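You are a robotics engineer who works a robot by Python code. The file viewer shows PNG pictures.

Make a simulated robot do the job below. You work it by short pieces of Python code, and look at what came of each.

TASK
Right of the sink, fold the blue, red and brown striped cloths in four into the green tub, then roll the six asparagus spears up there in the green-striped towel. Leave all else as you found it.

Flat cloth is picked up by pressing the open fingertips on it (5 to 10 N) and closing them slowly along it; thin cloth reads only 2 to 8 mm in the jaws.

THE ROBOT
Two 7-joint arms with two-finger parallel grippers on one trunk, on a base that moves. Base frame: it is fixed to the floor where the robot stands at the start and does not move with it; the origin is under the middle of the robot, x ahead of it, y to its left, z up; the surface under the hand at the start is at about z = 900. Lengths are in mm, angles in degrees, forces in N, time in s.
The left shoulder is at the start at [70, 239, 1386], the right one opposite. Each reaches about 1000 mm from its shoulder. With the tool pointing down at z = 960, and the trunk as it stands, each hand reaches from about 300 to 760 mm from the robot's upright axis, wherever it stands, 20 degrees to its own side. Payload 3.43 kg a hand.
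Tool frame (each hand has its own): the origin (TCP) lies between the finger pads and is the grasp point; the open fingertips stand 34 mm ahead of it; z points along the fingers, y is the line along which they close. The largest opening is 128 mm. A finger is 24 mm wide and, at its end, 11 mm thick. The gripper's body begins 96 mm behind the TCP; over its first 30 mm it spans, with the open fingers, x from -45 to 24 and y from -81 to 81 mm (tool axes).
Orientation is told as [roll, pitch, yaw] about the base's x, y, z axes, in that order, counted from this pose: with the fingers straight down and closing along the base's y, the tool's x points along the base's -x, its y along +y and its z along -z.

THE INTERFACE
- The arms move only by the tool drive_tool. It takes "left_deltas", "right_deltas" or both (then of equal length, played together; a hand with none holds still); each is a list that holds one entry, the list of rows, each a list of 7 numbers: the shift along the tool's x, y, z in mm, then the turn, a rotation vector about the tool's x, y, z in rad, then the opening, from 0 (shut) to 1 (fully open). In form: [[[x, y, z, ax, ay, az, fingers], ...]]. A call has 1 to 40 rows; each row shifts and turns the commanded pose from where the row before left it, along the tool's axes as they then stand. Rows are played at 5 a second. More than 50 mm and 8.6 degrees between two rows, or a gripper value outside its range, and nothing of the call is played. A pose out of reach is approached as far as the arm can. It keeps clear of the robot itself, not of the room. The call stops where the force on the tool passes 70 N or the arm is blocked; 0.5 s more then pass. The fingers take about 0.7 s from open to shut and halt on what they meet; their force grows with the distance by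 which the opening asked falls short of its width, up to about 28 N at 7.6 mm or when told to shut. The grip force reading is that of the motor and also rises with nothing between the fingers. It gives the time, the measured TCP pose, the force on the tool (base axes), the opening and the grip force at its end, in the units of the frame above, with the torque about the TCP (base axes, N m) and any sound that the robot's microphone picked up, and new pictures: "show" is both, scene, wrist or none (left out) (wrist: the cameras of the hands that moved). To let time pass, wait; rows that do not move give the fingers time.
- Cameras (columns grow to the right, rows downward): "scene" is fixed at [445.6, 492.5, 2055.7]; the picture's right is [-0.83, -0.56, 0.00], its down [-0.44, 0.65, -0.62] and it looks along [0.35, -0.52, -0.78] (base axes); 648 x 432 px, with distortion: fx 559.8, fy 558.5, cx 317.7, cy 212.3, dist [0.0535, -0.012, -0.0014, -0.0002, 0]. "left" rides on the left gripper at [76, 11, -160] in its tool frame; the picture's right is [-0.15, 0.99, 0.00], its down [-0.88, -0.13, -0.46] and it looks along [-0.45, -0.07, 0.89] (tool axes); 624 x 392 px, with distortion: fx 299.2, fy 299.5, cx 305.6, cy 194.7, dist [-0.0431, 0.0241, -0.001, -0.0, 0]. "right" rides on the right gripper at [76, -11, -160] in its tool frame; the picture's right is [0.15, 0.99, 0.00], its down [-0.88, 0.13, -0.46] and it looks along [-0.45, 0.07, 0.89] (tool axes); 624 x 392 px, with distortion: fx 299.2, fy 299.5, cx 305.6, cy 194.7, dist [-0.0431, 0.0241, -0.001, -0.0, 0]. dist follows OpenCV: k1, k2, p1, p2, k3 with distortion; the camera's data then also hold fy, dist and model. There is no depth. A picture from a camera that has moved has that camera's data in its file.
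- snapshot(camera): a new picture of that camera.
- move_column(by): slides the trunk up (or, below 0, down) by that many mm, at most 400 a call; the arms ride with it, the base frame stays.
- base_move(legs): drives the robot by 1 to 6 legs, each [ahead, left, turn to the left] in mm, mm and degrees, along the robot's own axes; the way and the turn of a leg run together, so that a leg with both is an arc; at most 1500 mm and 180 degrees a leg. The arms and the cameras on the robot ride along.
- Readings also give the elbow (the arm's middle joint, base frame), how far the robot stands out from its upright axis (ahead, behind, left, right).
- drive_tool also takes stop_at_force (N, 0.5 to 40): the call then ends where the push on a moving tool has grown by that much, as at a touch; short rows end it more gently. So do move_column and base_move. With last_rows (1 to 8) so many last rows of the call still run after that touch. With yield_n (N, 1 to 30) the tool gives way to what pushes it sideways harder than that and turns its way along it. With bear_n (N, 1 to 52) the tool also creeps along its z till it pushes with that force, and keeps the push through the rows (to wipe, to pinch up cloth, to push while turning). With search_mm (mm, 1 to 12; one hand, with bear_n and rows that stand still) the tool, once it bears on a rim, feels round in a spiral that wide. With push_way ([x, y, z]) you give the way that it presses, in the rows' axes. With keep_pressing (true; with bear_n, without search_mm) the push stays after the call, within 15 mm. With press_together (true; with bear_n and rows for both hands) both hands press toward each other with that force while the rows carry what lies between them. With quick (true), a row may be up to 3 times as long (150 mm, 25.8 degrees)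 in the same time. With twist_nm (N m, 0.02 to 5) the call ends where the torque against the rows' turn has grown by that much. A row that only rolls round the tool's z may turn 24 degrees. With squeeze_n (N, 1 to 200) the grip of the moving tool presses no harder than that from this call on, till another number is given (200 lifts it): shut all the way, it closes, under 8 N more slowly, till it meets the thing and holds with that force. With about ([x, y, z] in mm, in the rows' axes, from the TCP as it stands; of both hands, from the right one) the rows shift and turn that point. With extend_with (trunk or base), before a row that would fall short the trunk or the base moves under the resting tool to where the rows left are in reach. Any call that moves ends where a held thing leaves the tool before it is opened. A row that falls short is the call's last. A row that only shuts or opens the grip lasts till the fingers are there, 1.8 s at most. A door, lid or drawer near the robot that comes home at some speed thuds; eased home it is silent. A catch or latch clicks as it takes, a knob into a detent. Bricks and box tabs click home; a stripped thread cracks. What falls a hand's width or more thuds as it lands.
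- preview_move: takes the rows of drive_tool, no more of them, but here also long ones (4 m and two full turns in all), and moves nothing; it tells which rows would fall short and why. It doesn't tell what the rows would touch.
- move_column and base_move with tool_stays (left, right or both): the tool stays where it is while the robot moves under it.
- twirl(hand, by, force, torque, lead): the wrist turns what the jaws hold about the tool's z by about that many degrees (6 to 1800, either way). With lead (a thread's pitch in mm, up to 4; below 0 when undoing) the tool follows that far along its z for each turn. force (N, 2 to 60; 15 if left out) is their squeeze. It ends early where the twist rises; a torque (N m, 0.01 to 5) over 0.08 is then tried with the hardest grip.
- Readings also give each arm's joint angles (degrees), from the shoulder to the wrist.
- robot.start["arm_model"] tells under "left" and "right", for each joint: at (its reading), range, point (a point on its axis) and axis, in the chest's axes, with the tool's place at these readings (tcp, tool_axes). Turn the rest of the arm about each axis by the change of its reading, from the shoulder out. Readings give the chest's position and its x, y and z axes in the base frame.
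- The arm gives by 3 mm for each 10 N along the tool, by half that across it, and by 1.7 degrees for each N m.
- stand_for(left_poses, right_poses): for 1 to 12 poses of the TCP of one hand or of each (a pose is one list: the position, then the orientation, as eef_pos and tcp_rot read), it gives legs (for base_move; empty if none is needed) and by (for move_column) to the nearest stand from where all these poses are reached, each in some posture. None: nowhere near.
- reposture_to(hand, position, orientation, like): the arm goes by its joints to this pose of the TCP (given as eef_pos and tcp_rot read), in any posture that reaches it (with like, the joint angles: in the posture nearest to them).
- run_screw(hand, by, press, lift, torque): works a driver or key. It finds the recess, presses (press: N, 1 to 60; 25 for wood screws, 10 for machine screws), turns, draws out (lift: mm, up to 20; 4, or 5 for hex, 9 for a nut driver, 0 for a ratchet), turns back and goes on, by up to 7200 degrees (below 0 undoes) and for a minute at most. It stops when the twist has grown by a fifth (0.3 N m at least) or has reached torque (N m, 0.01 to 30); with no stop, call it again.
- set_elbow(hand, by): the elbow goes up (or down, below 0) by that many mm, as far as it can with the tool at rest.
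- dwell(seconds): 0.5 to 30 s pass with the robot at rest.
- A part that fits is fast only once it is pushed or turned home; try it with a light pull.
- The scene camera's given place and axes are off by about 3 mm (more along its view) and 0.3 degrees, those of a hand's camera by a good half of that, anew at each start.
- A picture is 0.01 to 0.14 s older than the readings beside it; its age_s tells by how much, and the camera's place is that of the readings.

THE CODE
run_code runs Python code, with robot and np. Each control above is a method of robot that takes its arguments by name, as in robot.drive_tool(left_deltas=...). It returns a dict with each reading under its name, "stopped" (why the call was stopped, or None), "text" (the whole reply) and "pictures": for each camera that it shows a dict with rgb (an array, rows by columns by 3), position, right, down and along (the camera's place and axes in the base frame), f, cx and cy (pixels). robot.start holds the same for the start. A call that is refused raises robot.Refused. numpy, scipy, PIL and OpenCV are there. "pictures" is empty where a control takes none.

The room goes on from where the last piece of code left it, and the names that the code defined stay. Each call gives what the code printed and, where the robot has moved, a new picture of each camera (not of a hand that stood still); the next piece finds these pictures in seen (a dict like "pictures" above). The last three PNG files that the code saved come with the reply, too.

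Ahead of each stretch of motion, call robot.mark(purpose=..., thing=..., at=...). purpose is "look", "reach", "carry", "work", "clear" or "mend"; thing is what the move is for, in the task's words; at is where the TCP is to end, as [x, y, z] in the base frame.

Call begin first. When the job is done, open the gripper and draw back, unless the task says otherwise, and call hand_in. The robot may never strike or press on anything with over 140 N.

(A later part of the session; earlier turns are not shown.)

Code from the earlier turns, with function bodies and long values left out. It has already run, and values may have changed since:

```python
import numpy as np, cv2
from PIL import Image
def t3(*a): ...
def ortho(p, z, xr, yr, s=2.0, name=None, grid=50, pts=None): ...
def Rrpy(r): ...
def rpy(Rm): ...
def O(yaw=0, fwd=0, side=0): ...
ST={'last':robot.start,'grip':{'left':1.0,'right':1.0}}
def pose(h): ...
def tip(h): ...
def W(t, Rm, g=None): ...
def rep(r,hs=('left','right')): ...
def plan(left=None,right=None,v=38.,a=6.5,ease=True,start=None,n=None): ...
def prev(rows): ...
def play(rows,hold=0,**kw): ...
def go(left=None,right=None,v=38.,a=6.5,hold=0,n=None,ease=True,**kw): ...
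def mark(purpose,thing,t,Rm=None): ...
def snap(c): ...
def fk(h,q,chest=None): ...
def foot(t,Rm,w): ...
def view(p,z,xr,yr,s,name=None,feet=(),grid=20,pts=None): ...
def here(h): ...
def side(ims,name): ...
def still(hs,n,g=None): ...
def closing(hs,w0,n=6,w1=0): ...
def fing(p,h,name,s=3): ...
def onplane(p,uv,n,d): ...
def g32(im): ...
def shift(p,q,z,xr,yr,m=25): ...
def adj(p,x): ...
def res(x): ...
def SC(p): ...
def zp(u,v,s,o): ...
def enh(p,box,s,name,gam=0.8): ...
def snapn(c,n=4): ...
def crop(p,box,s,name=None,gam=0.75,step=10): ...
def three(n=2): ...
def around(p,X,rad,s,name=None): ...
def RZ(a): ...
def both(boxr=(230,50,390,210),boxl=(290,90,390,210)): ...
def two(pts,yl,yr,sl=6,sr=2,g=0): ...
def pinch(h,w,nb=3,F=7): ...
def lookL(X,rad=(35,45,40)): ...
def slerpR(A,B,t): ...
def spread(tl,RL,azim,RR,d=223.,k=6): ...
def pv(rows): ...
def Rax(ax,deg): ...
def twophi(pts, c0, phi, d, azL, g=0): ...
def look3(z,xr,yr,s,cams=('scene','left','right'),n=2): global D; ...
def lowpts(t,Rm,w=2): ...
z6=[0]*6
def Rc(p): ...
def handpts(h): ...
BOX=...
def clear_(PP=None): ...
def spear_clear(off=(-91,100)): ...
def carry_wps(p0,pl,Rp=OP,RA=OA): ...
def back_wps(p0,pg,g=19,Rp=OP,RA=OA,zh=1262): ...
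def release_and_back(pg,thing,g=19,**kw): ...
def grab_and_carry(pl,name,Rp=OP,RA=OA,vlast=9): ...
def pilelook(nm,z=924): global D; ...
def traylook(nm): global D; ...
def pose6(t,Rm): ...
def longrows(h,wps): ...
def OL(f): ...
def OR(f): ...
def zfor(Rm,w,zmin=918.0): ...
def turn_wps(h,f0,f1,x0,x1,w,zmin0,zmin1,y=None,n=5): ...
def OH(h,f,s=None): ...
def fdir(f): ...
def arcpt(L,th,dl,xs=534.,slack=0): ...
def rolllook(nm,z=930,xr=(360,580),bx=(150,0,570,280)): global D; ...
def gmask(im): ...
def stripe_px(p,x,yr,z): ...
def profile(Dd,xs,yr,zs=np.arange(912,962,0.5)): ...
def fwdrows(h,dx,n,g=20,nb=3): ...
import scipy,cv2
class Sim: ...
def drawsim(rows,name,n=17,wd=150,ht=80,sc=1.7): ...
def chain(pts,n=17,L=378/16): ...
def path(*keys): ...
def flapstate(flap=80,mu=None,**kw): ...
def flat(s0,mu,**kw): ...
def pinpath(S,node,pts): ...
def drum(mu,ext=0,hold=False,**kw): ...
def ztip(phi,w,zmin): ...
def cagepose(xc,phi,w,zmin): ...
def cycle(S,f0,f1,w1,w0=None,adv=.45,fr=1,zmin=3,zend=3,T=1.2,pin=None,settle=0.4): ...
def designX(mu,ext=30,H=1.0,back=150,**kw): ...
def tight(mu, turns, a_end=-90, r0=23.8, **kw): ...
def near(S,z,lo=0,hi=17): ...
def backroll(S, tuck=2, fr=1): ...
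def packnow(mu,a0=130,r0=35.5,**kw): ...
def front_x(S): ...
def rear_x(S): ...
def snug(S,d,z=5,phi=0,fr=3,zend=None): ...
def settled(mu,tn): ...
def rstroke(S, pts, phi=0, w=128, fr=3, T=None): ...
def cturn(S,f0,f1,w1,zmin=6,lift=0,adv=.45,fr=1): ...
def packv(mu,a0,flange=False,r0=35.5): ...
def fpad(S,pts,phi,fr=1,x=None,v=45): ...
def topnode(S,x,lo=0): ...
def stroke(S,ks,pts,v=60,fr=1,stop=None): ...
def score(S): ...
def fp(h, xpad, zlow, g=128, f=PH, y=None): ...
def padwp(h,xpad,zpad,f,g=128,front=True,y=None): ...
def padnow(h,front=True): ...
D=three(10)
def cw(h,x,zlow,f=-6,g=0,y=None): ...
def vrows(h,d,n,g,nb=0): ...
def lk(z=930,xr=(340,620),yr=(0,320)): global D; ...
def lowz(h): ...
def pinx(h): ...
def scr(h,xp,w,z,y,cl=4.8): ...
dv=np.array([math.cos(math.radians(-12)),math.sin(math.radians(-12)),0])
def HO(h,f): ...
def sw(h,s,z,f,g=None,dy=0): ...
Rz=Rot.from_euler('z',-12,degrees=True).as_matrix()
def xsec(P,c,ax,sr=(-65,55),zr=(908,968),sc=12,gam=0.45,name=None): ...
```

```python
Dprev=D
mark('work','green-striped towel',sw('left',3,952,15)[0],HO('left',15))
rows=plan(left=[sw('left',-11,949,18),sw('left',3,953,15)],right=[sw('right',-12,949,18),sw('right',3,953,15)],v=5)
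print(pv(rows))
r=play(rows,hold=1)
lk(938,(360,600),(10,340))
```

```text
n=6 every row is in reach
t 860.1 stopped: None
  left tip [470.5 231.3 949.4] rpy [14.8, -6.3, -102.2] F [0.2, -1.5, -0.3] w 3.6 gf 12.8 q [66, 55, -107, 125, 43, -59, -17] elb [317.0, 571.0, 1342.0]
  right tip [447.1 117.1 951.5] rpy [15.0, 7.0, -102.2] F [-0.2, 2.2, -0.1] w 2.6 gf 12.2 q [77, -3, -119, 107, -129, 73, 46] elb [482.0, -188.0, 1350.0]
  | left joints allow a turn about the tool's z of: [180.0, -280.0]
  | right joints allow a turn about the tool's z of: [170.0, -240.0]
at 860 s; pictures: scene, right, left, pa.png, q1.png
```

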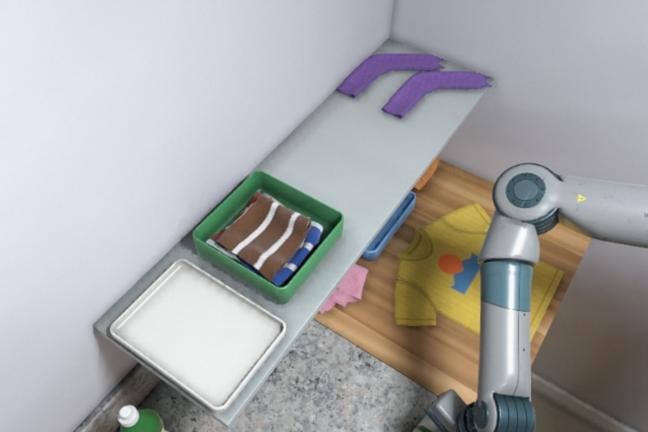

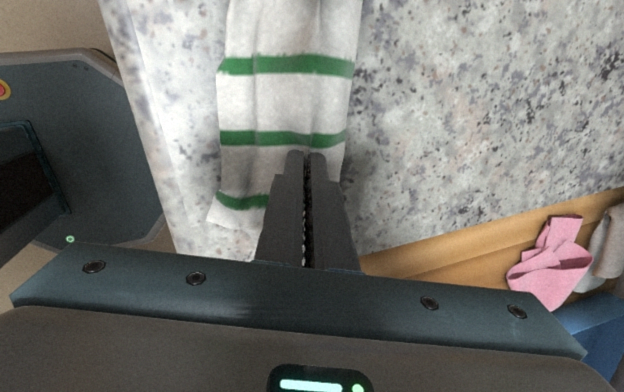

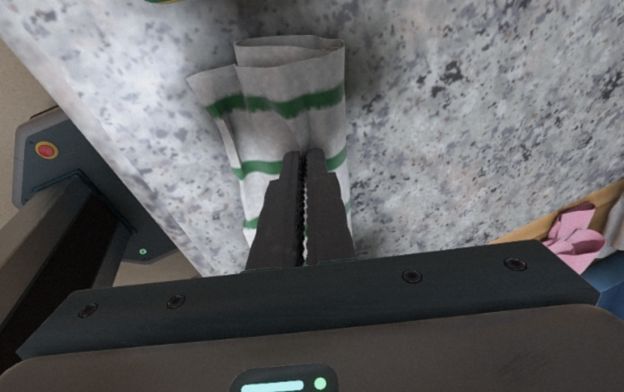

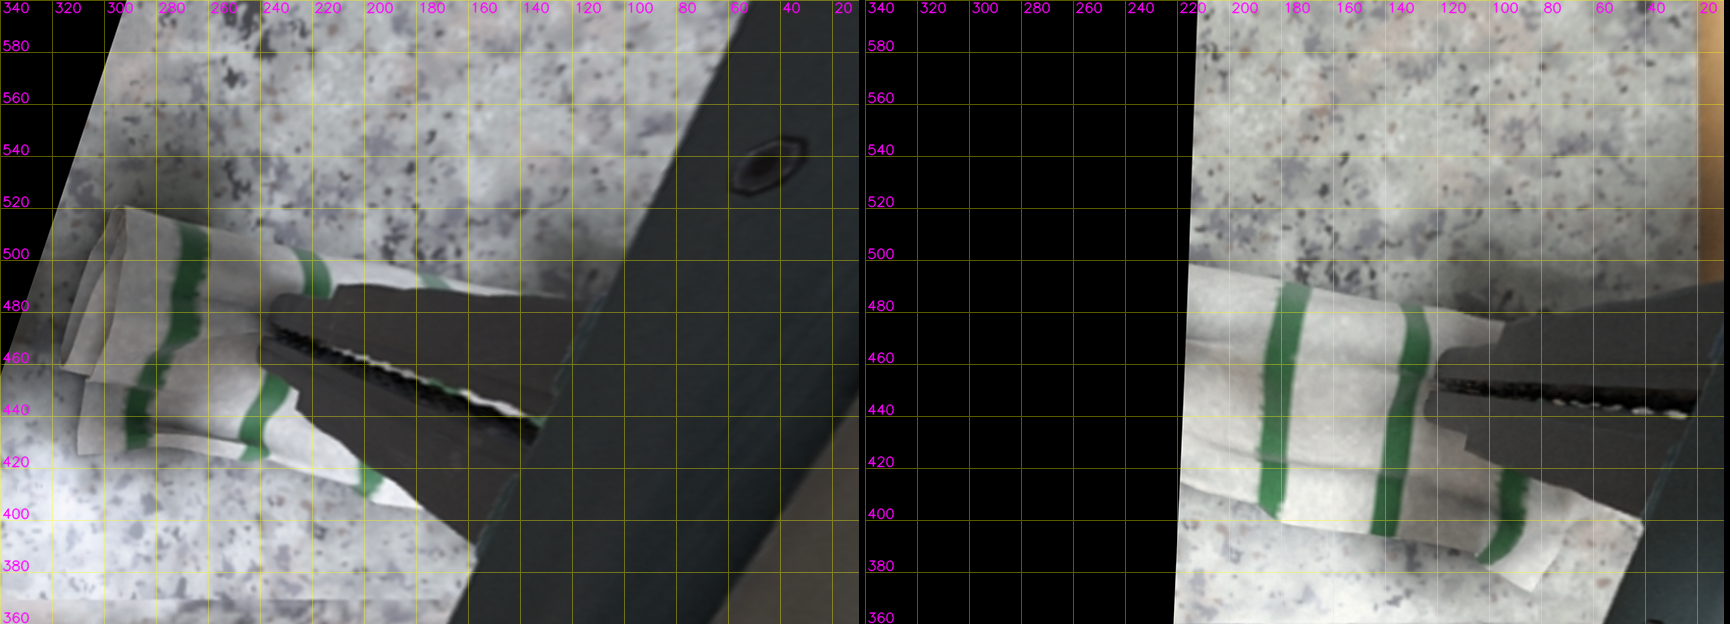

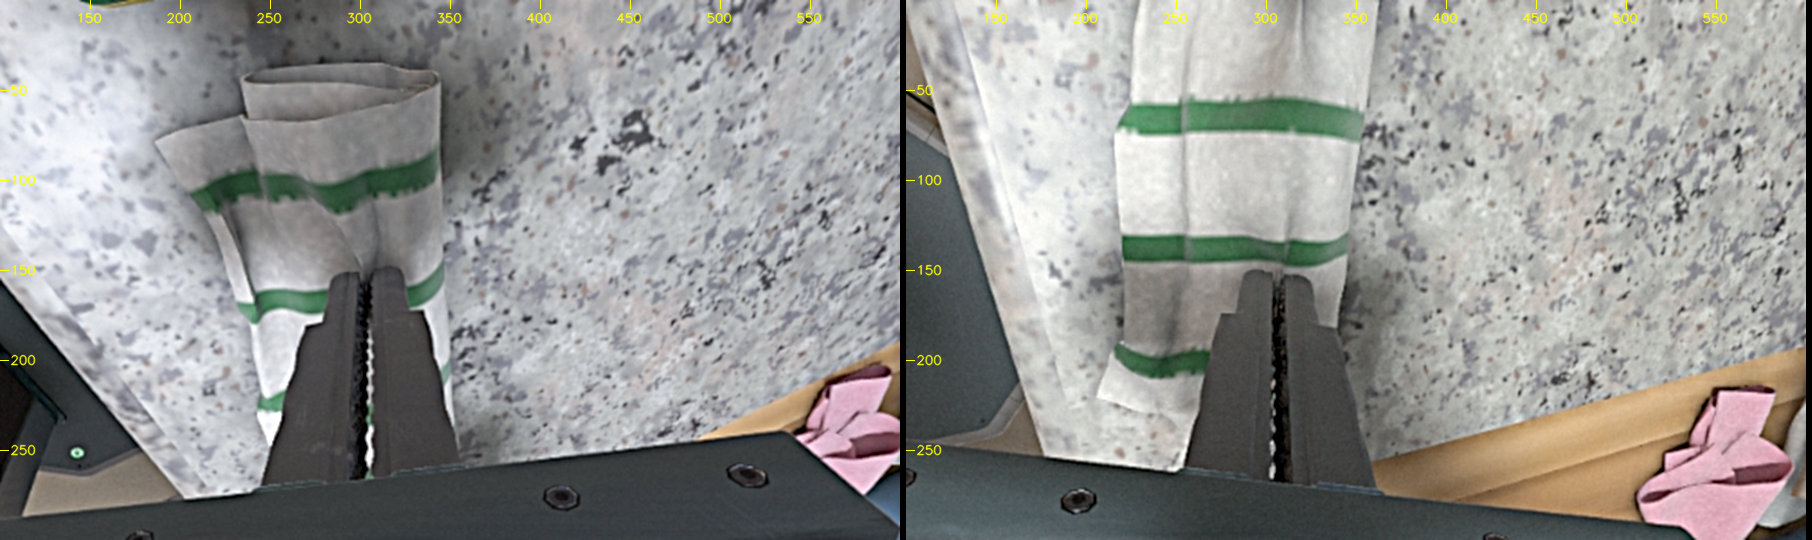

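```python
mark('work','green-striped towel',sw('left',33,954,9)[0],HO('left',9))
rows=plan(left=[sw('left',18,955,12),sw('left',33,956,9)],right=[sw('right',18,955,12),sw('right',33,956,9)],v=5)
print(pv(rows))
r=play(rows,hold=1)
lk(938,(360,600),(10,340))
```

```text
n=8 every row is in reach
t 862.4 stopped: None
  left tip [499.6 225.1 956.4] rpy [8.8, -6.1, -101.8] F [0.0, -0.7, -0.2] w 3.6 gf 12.3 q [71, 51, -106, 118, 58, -60, -25] elb [348.0, 550.0, 1354.0]
  right tip [476.1 111.6 955.6] rpy [8.9, 6.8, -101.5] F [-0.3, 1.5, -0.2] w 2.6 gf 12.1 q [79, 1, -116, 102, -120, 66, 35] elb [488.0, -215.0, 1362.0]
  | left joints allow a turn about the tool's z of: [170.0, -250.0]
  | right joints allow a turn about the tool's z of: [190.0, -230.0]
at 862 s; pictures: scene, right, left, pa.png, q1.png
```

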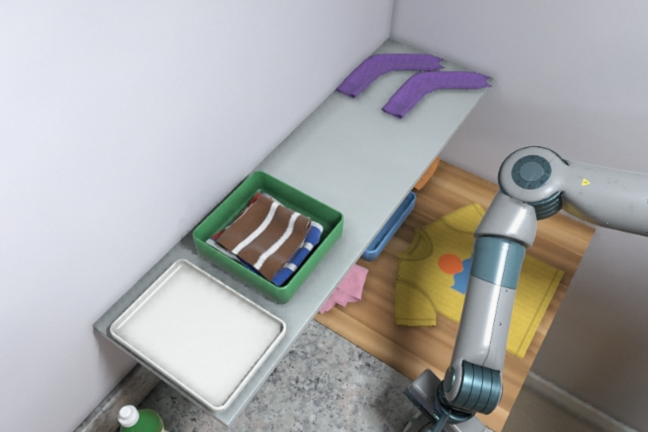

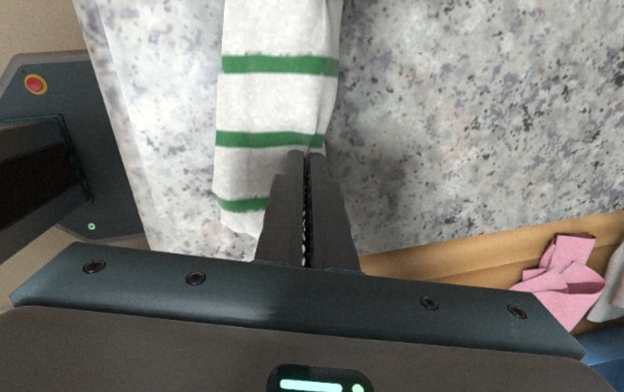

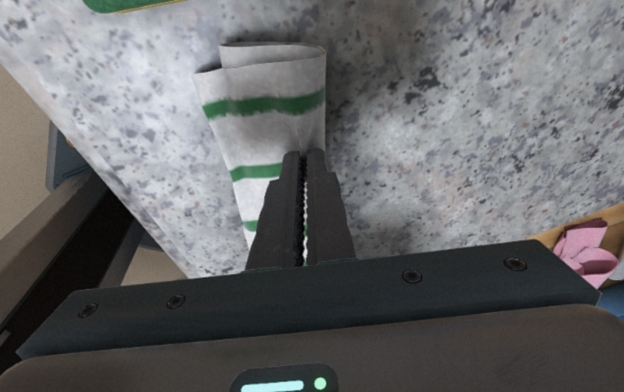

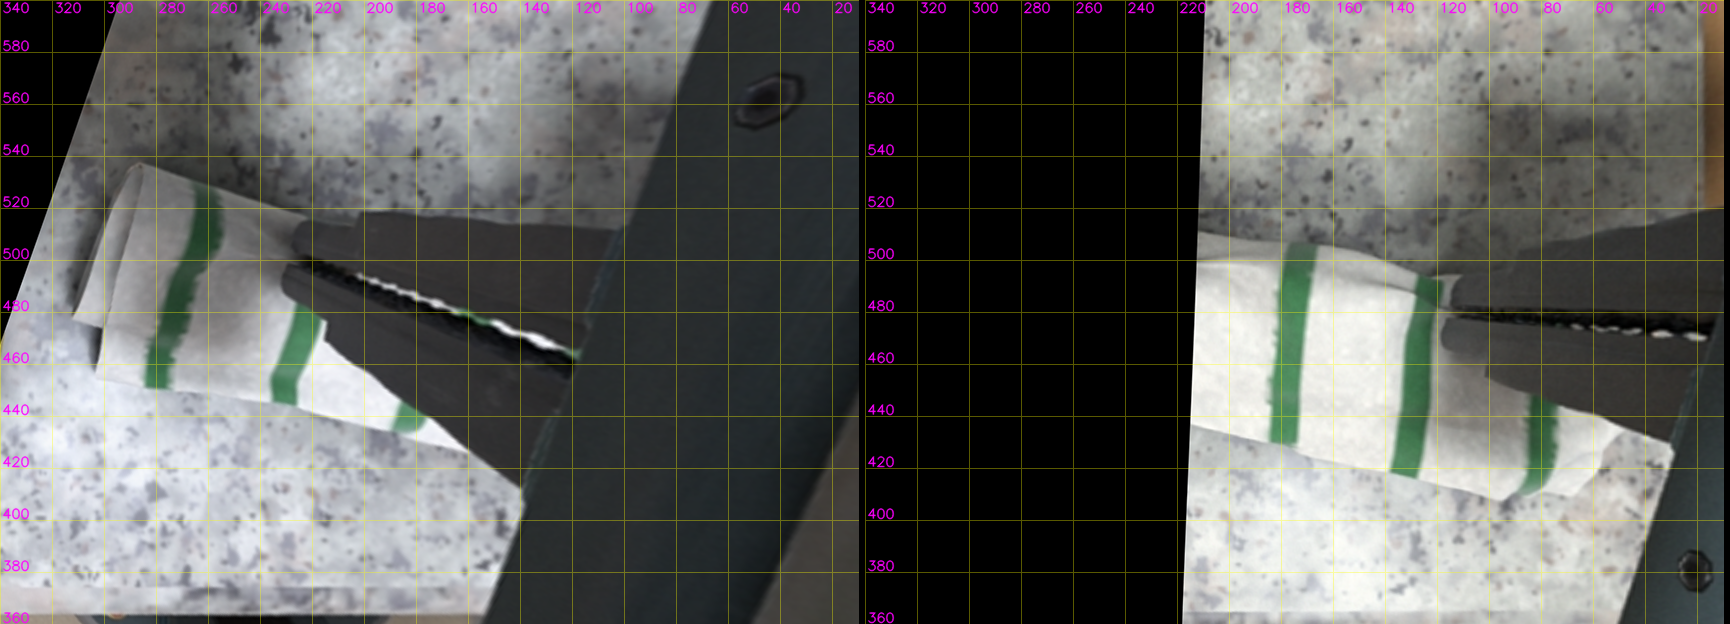

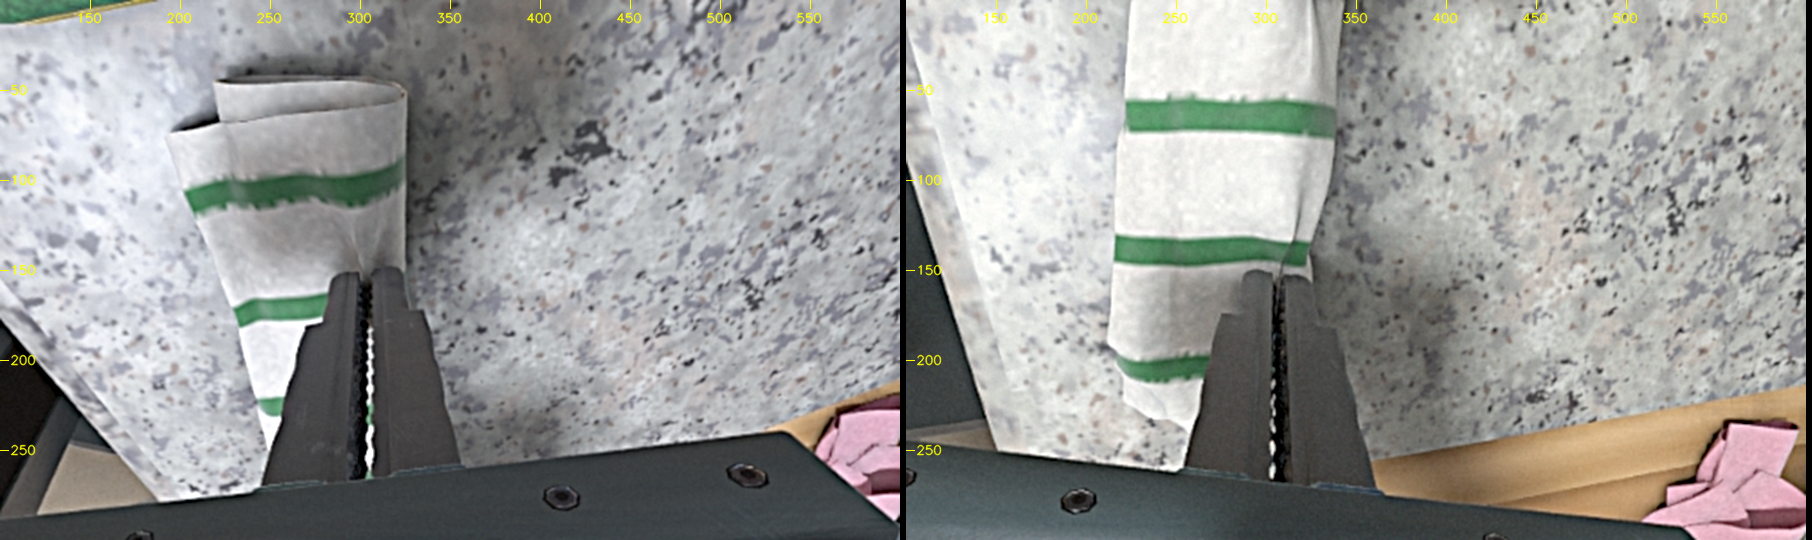

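```python
side([view(D[c],917,(400,580),(10,340),2.6,grid=20) for c in('left','right')],'pa.png')
side([crop(D['left'],(170,20,350,200),4.5,step=20,gam=0.8),crop(D['right'],(180,0,380,250),3.3,step=20,gam=0.8)],'q1.png')
print(profile(D,np.arange(430,520,6),(165,200),np.arange(912,962,1.)))
```

```text
[(436, 932.3, 179.1), (442, 930.6, 178.8)]
at 862 s; pictures: pa.png, q1.png
```

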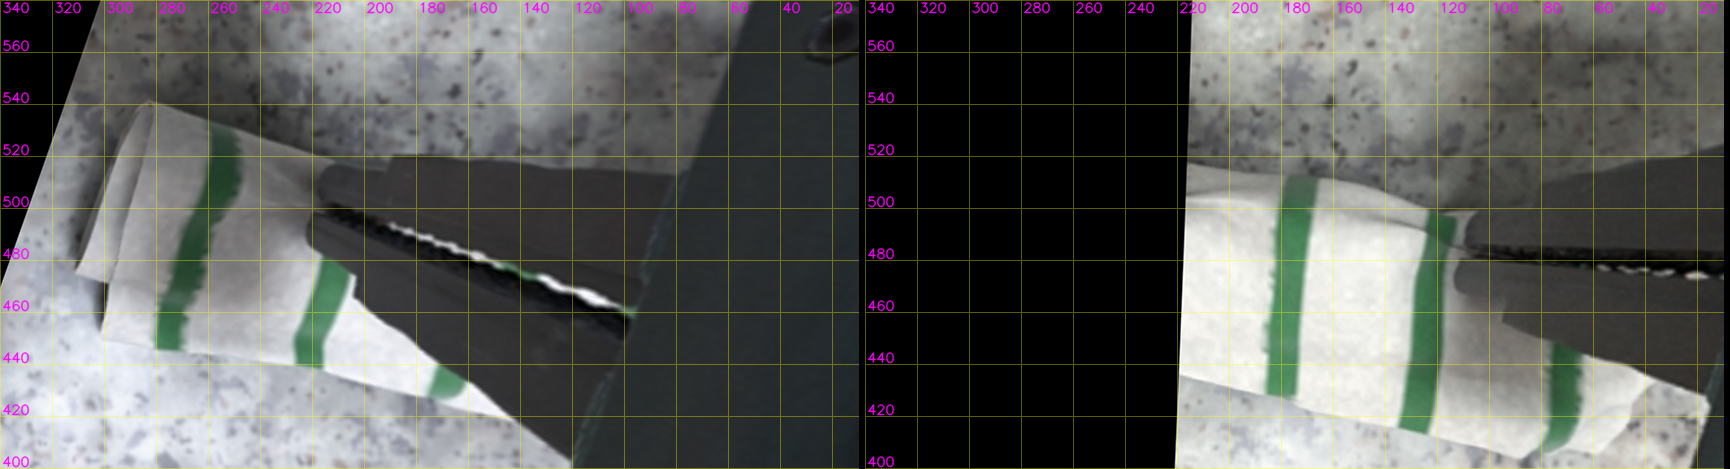

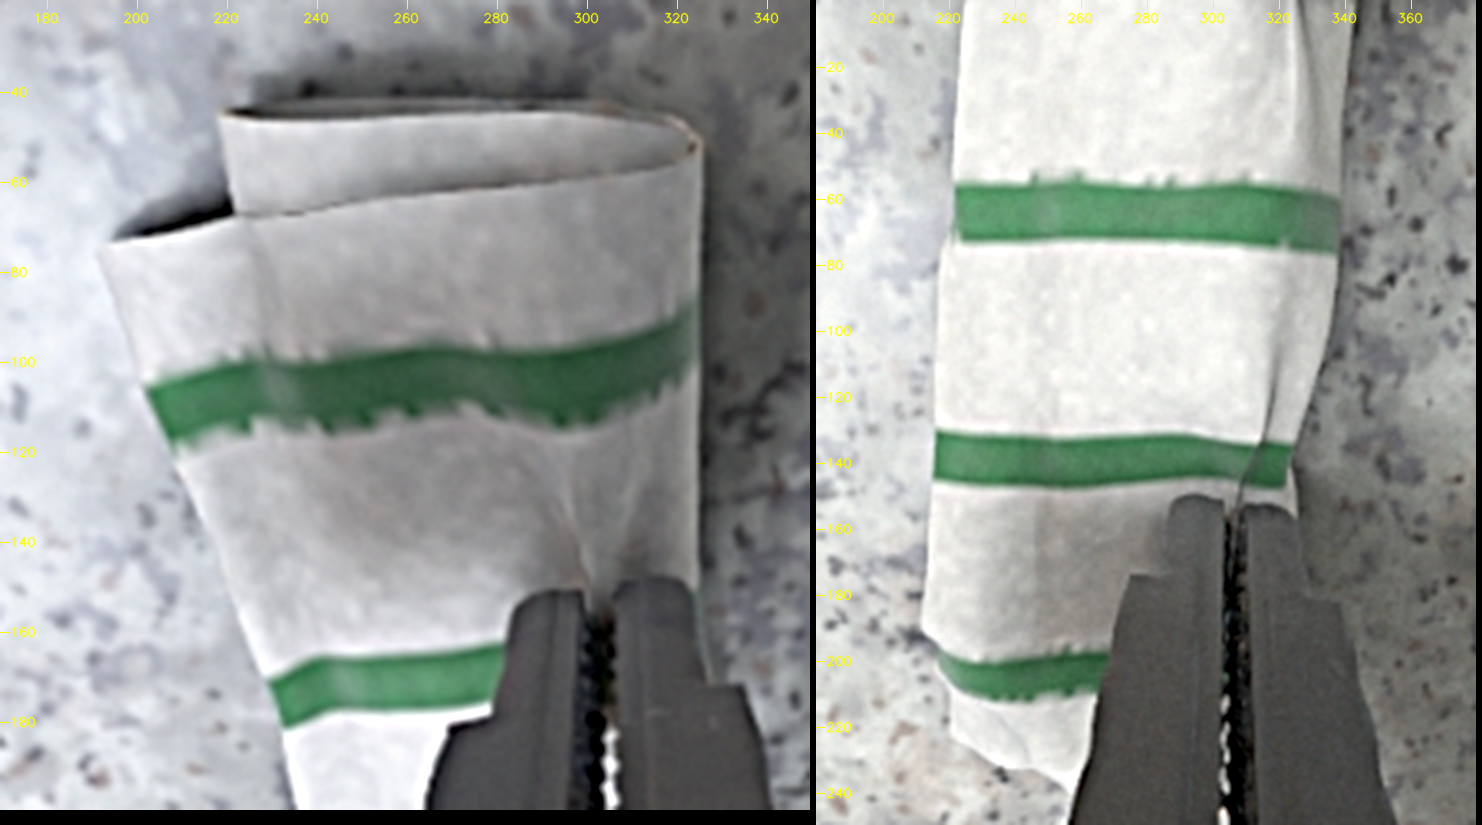

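```python
mark('work','green-striped towel',sw('left',66,943,-8)[0],HO('left',-8))
rows=plan(left=[sw('left',50,952,1),sw('left',66,943,-8)],right=[sw('right',50,952,1),sw('right',66,943,-8)],v=5)
print(pv(rows),clear_())
r=play(rows,hold=1,stop_at_force=8)
lk(932,(400,620),(10,340))
```

```text
n=9 every row is in reach {}
t 865.2 stopped: None
  left tip [532.9 218.  943.8] rpy [-7.9, -6.1, -102.1] F [1.0, -1.3, 3.4] w 3.4 gf 11.9 q [74, 40, -106, 98, 84, -67, -44] elb [402.0, 492.0, 1358.0]
  right tip [509.2 103.6 942.8] rpy [-8.2, 7.4, -102.3] F [0.7, 0.9, 0.7] w 2.6 gf 11.9 q [76, 5, -111, 86, -96, 59, 5] elb [485.0, -245.0, 1347.0]
  | left joints allow a turn about the tool's z of: [120.0, -220.0]
  | right joints allow a turn about the tool's z of: [170.0, -170.0]
at 865 s; pictures: scene, right, left, pa.png, q1.png
```

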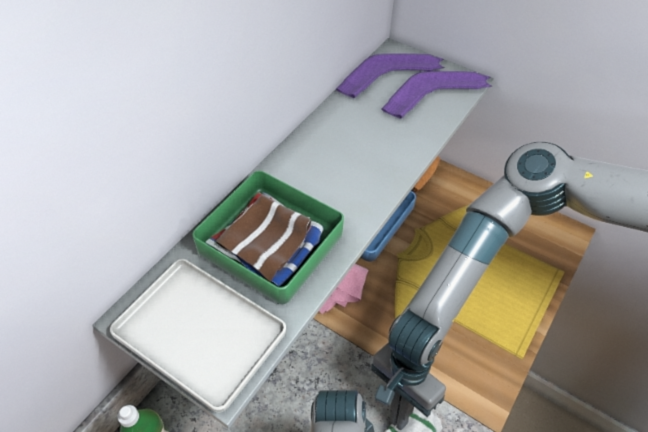

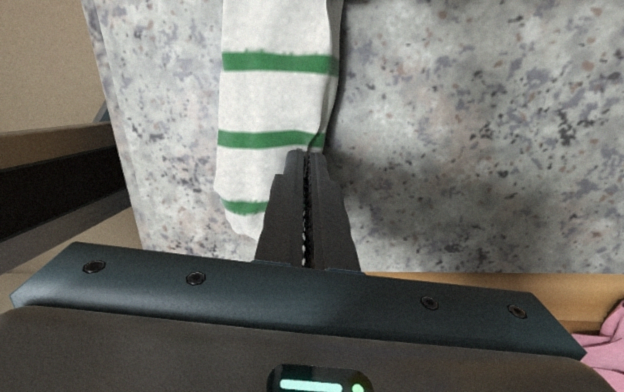

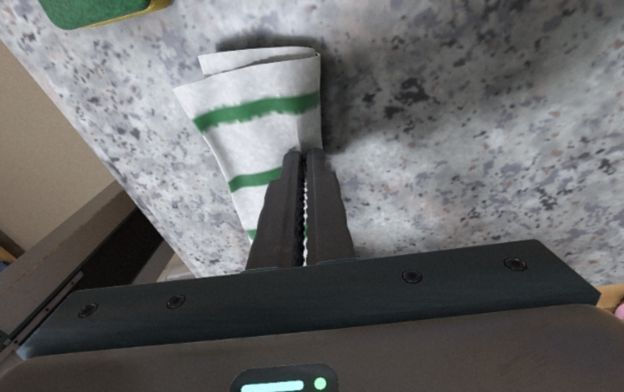

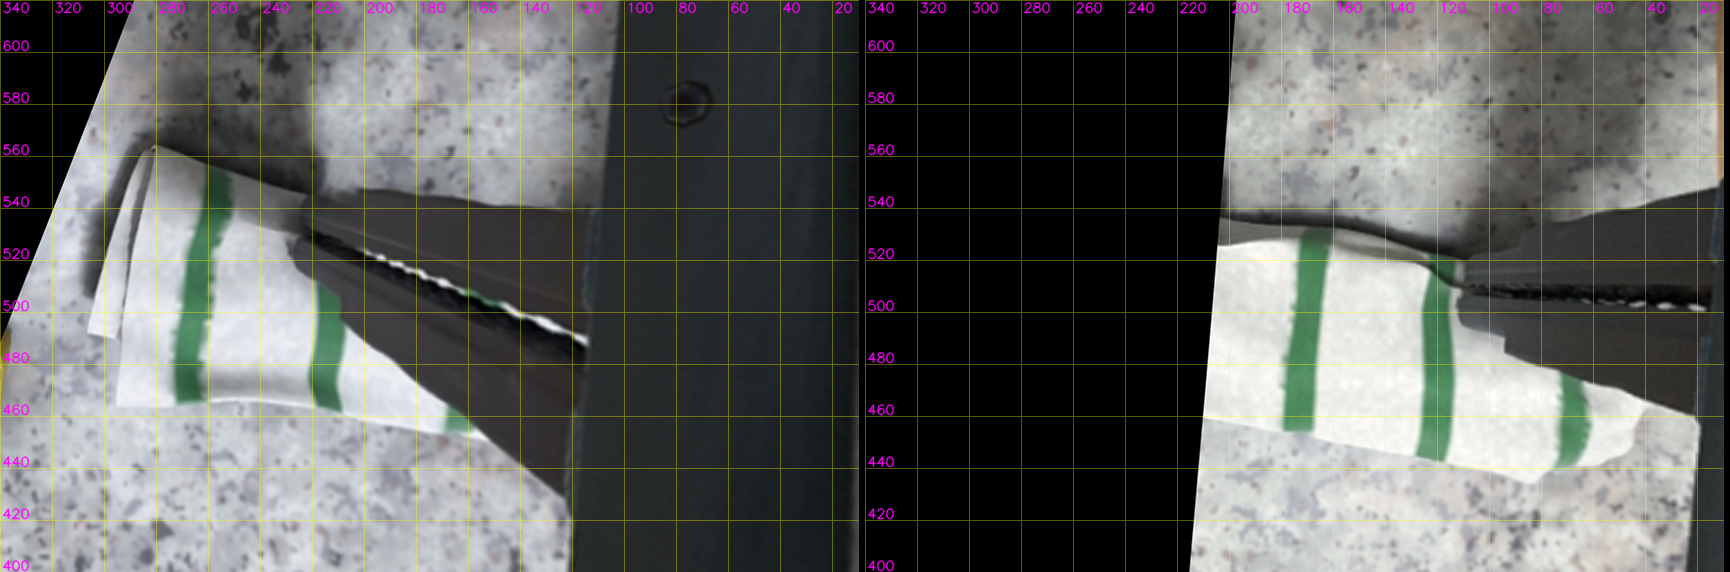

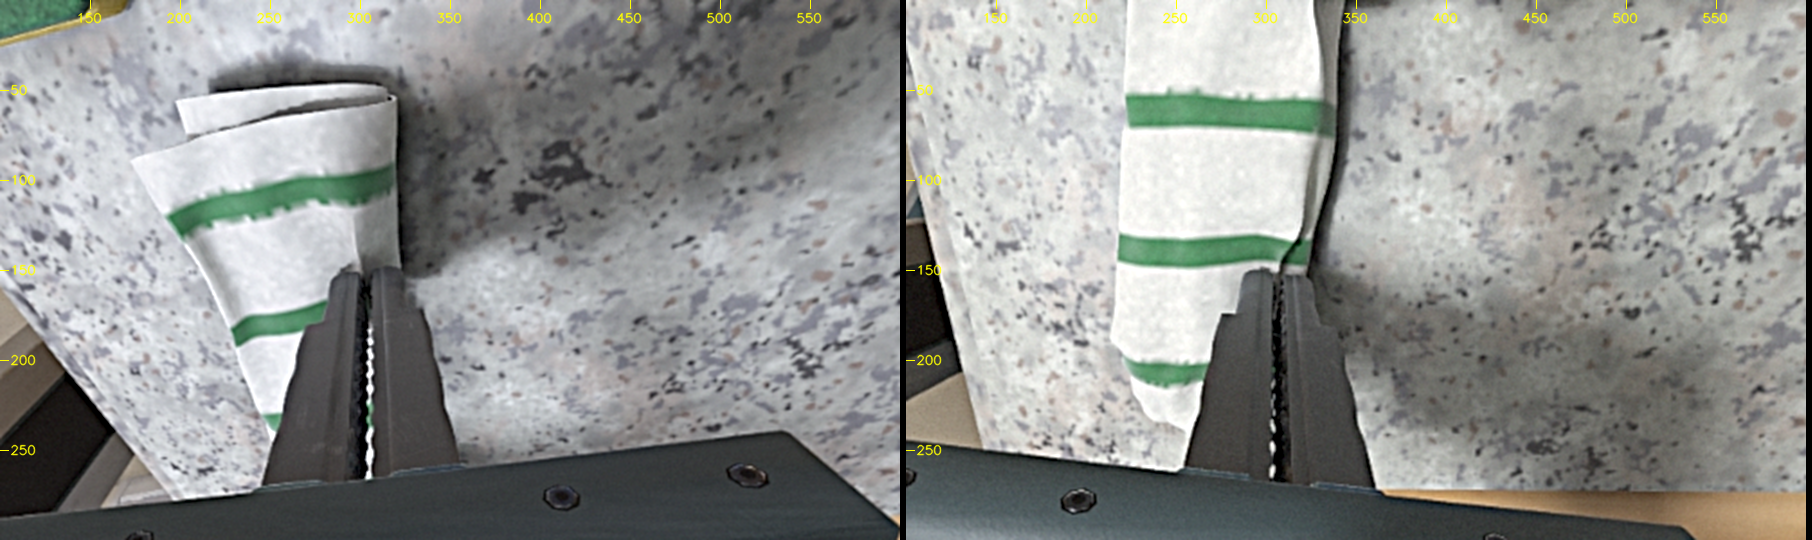

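```python
mark('clear','green-striped towel',sw('left',55,985,-4)[0],HO('left',-4))
r=play({'left':[z6+[10/128],z6+[20/128],z6+[20/128]],'right':[z6+[10/128],z6+[16/128],z6+[16/128]]})
rows=plan(left=[sw('left',66,958,-8,20),sw('left',52,985,-3,30)],right=[sw('right',66,958,-8,16),sw('right',52,985,-3,30)],v=[8,14])
print(pv(rows),clear_())
r=play(rows,hold=1)
lk(935,(400,620),(10,340))
print(Rz)
```

```text
t 866.5 stopped: None
  left tip [532.2 217.9 943.3] rpy [-8.1, -6.1, -102.1] F [1.3, -0.7, 2.3] w 20.0 gf 0.0 q [74, 40, -106, 98, 84, -67, -44] elb [402.0, 492.0, 1357.0]
  right tip [509.  103.5 943.1] rpy [-8.2, 7.2, -102.3] F [0.4, -0.2, 0.0] w 15.9 gf 0.0 q [76, 5, -111, 86, -95, 59, 5] elb [485.0, -245.0, 1347.0]
  | left_mean force: [1.01, -0.66, 2.24]
  | right_mean force: [0.78, 0.2, 0.54]
  | left joints allow a turn about the tool's z of: [120.0, -220.0]
  | right joints allow a turn about the tool's z of: [170.0, -170.0]
n=6 every row is in reach {}
t 868.6 stopped: None
  left tip [517.6 221.2 984.6] rpy [-3.0, -5.8, -102.2] F [0.5, -0.3, -0.4] w 28.6 gf 0.0 q [77, 45, -106, 109, 79, -67, -37] elb [384.0, 521.0, 1379.0]
  right tip [494.3 106.5 984.8] rpy [-3.0, 7.0, -101.9] F [0.7, 0.6, -0.2] w 30.4 gf 0.0 q [81, 5, -112, 96, -101, 62, 17] elb [492.0, -244.0, 1381.0]
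  | left joints allow a turn about the tool's z of: [130.0, -210.0]
  | right joints allow a turn about the tool's z of: [160.0, -190.0]
[[ 0.9781476   0.20791169  0.        ]
 [-0.20791169  0.9781476  -0.        ]
 [-0.          0.          1.        ]]
at 869 s; pictures: scene, right, left, pa.png, q1.png
```

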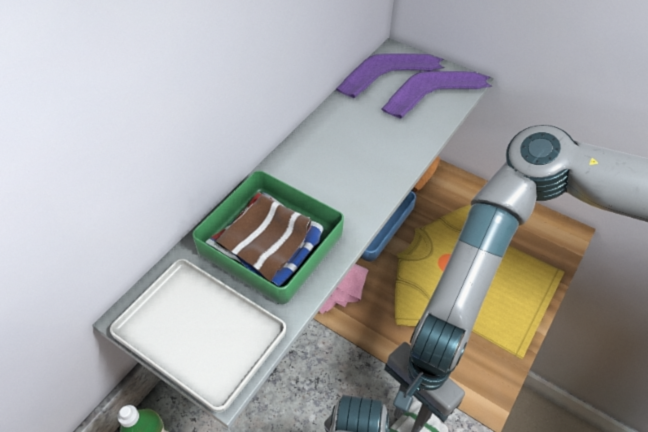

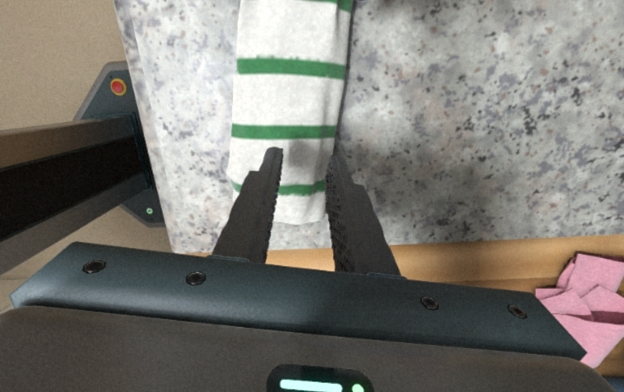

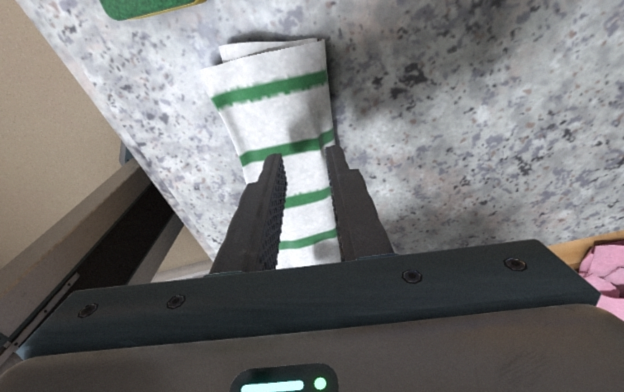

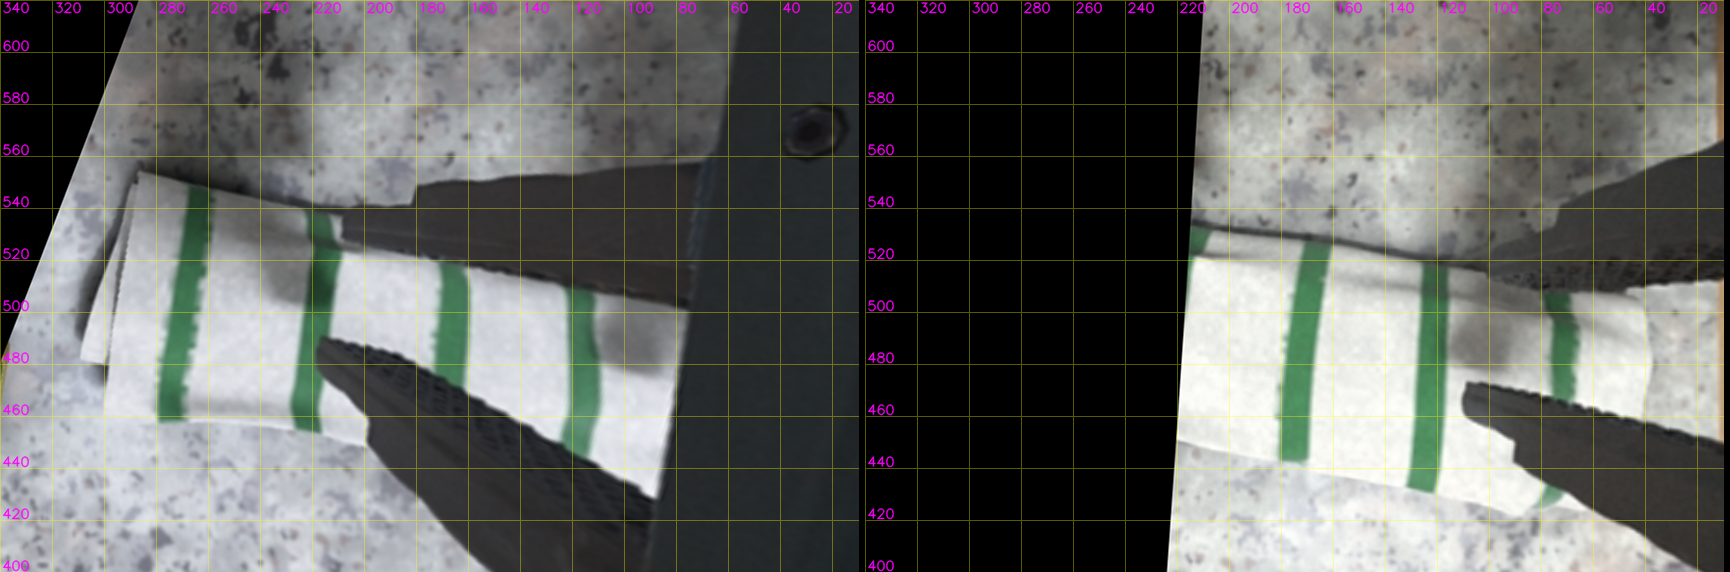

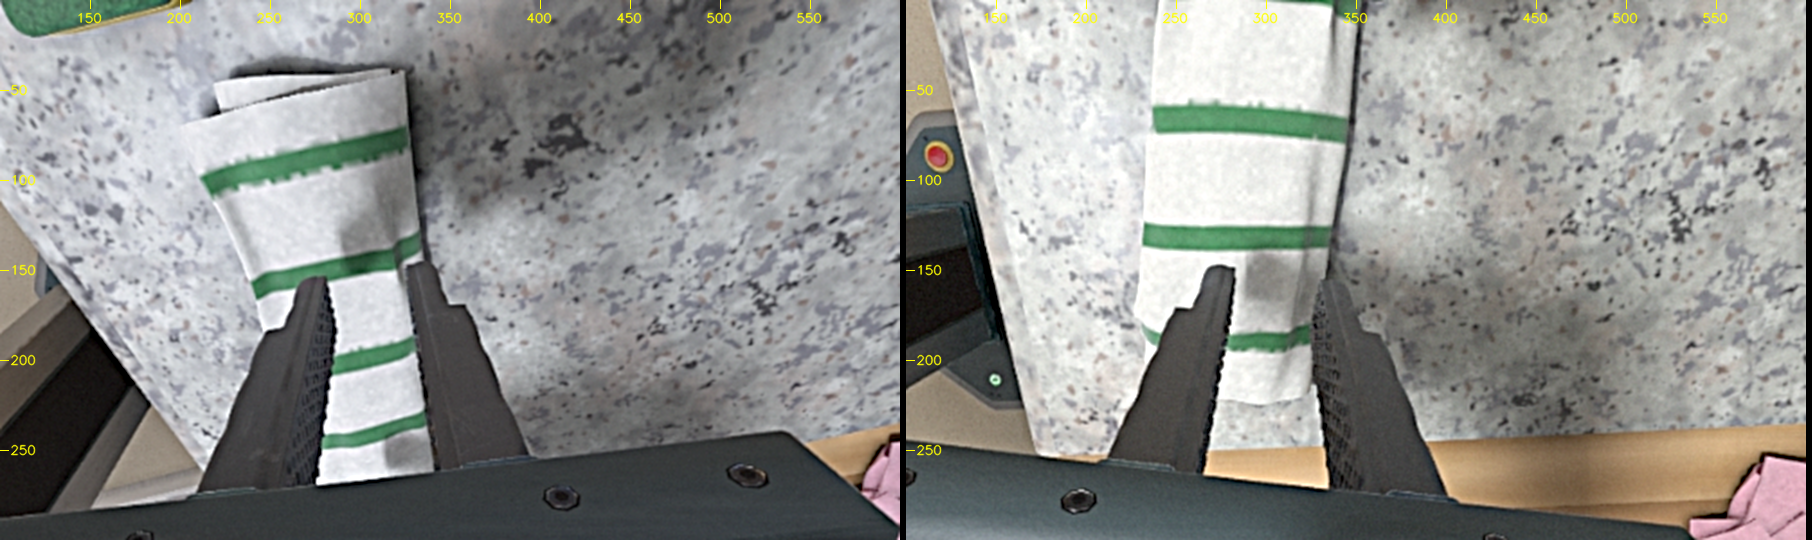

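```python
print(profile(D,np.arange(436,540,6),(160,190)))
Rl=Rz@O(-90,0,-58)
mark('look','green-striped towel',(519,312,978),Rl)
rows=plan(left=[W((519,270,995),Rz@O(-90,0,-28),80),W((519,312,978),Rl,120)],v=25)
print(pv(rows),clear_())
```

```text
[(478, 946.7, 172.7), (484, 943.4, 172.3), (490, 943.5, 171.8), (496, 942.7, 170.7), (502, 941.9, 169.9), (508, 941.1, 169.0), (514, 939.4, 168.4)]
n=10 every row is in reach {}
at 869 s; pictures: scene
```

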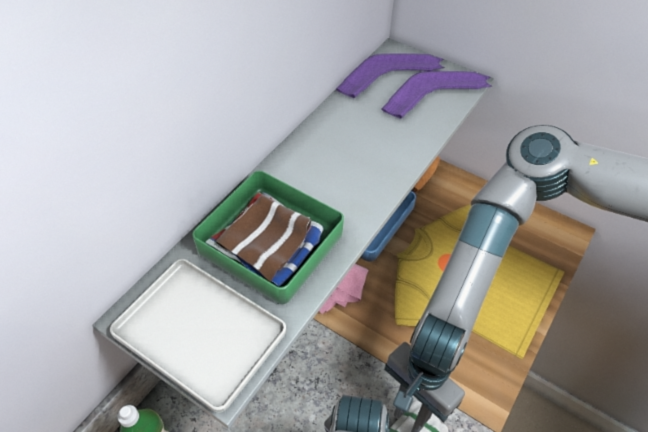

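```python
print(BOX)
Tt,Rt=ST['PP']['left']
Pw=(Tt-Rt[:,:,2]*34)[:,None,:]+np.einsum('kij,nj->kni',Rt,handpts('left'))
print(Pw[-1].min(0).round(),Pw[-1].max(0).round(),Pw[:,:,2].min())
print((Tt[-1]-Rt[-1][:,2]*34)+Rt[-1]@np.array([76,11,-160]))
```

```text
{'shelf': ((693, -620, 1200), (976, 345, 1221)), 'sponge': ((425, 332, 900), (505, 455, 948)), 'jug': ((795, 110, 900), (925, 245, 1075)), 'counter': ((339, -620, 800), (976, 508, 916)), 'tub': ((738, -50, 1221), (942, 145, 1270)), 'tray': ((710, 166, 1221), (955, 343, 1244)), 'bottle': ((835, 375, 900), (905, 445, 1140))}
[458. 380. 985.] [ 633.  622. 1202.] 985.4011423609351
[ 572.33893882  510.03289977 1016.35268195]
at 869 s; pictures: none, as the robot has not moved
```

```python
r=play(rows,hold=1)
PL=snapn('left',8)
side([crop(PL,(180,120,460,330),4.5,step=20,gam=0.6)],'q1.png')
xsec(PL,(517,300),dv,name='q2.png');
```

```text
t 871.2 stopped: None
  left tip [518.5 312.4 978.3] rpy [0.8, -58.0, -102.3] F [2.7, -0.9, -2.4] w 120.4 gf 0.0 q [54, 58, -87, 72, 143, -70, -116] elb [279.0, 584.0, 1308.0]
  | left joints allow a turn about the tool's z of: [60.0, -300.0]
at 871 s; pictures: scene, left, q1.png, q2.png
```

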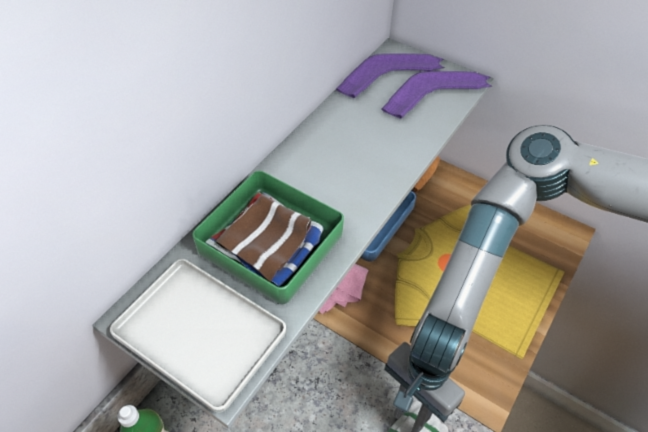

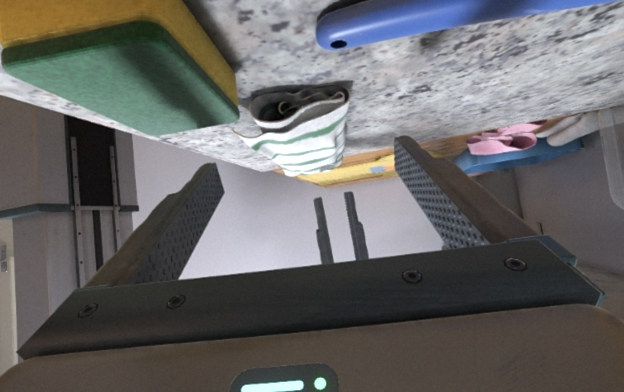

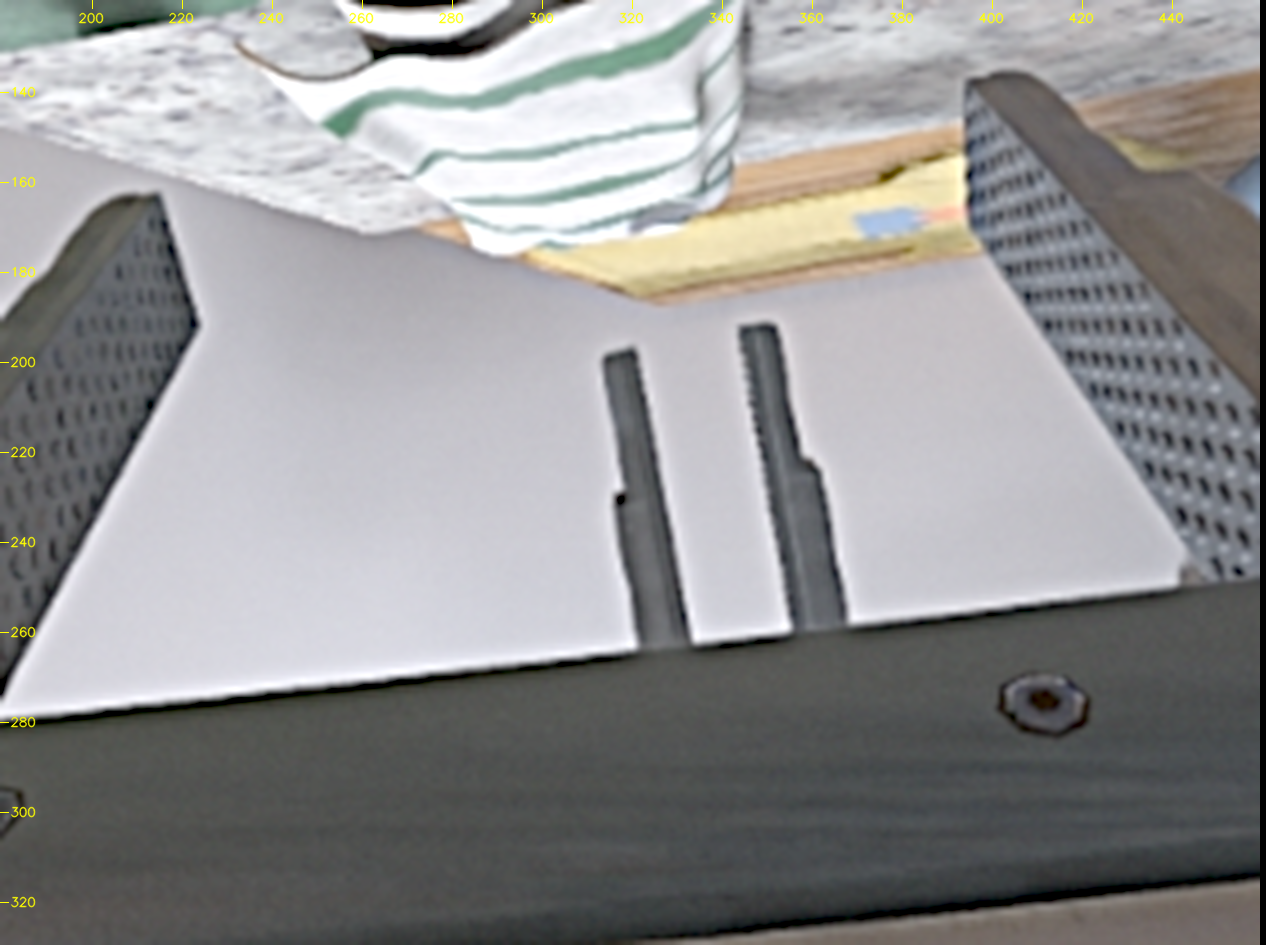

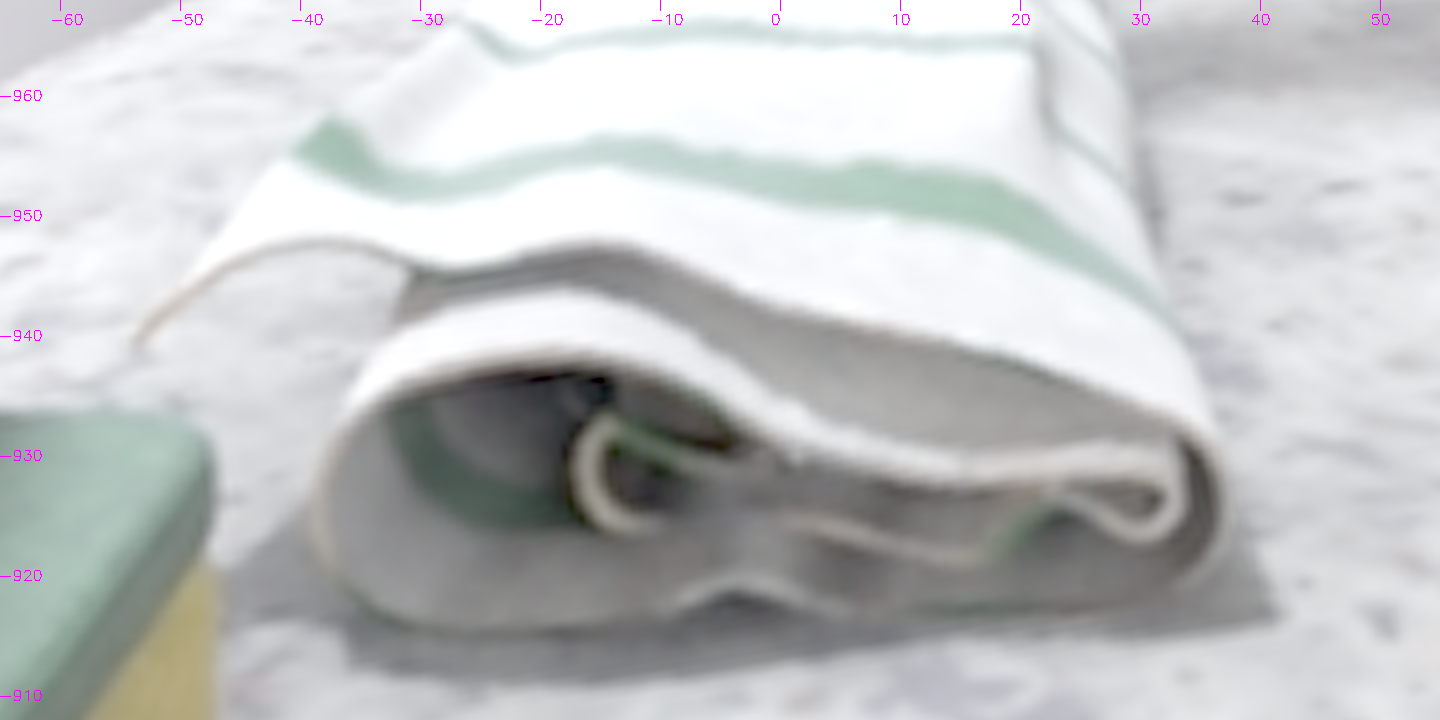

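```python
PL=snapn('left',24); PR=snapn('right',6)
im=np.asarray(PL['rgb']).astype(np.float32)[70:150,225:365][::-1]
im=cv2.resize(im,None,fx=10,fy=10,interpolation=cv2.INTER_CUBIC)
Image.fromarray((np.clip(im/110,0,1)**0.55*255).astype(np.uint8)).save('q1.png')
side([view(PR,932,(400,620),(-10,240),3.2,grid=20)],'pa.png')
```

```text
at 871 s; pictures: q1.png, pa.png
```

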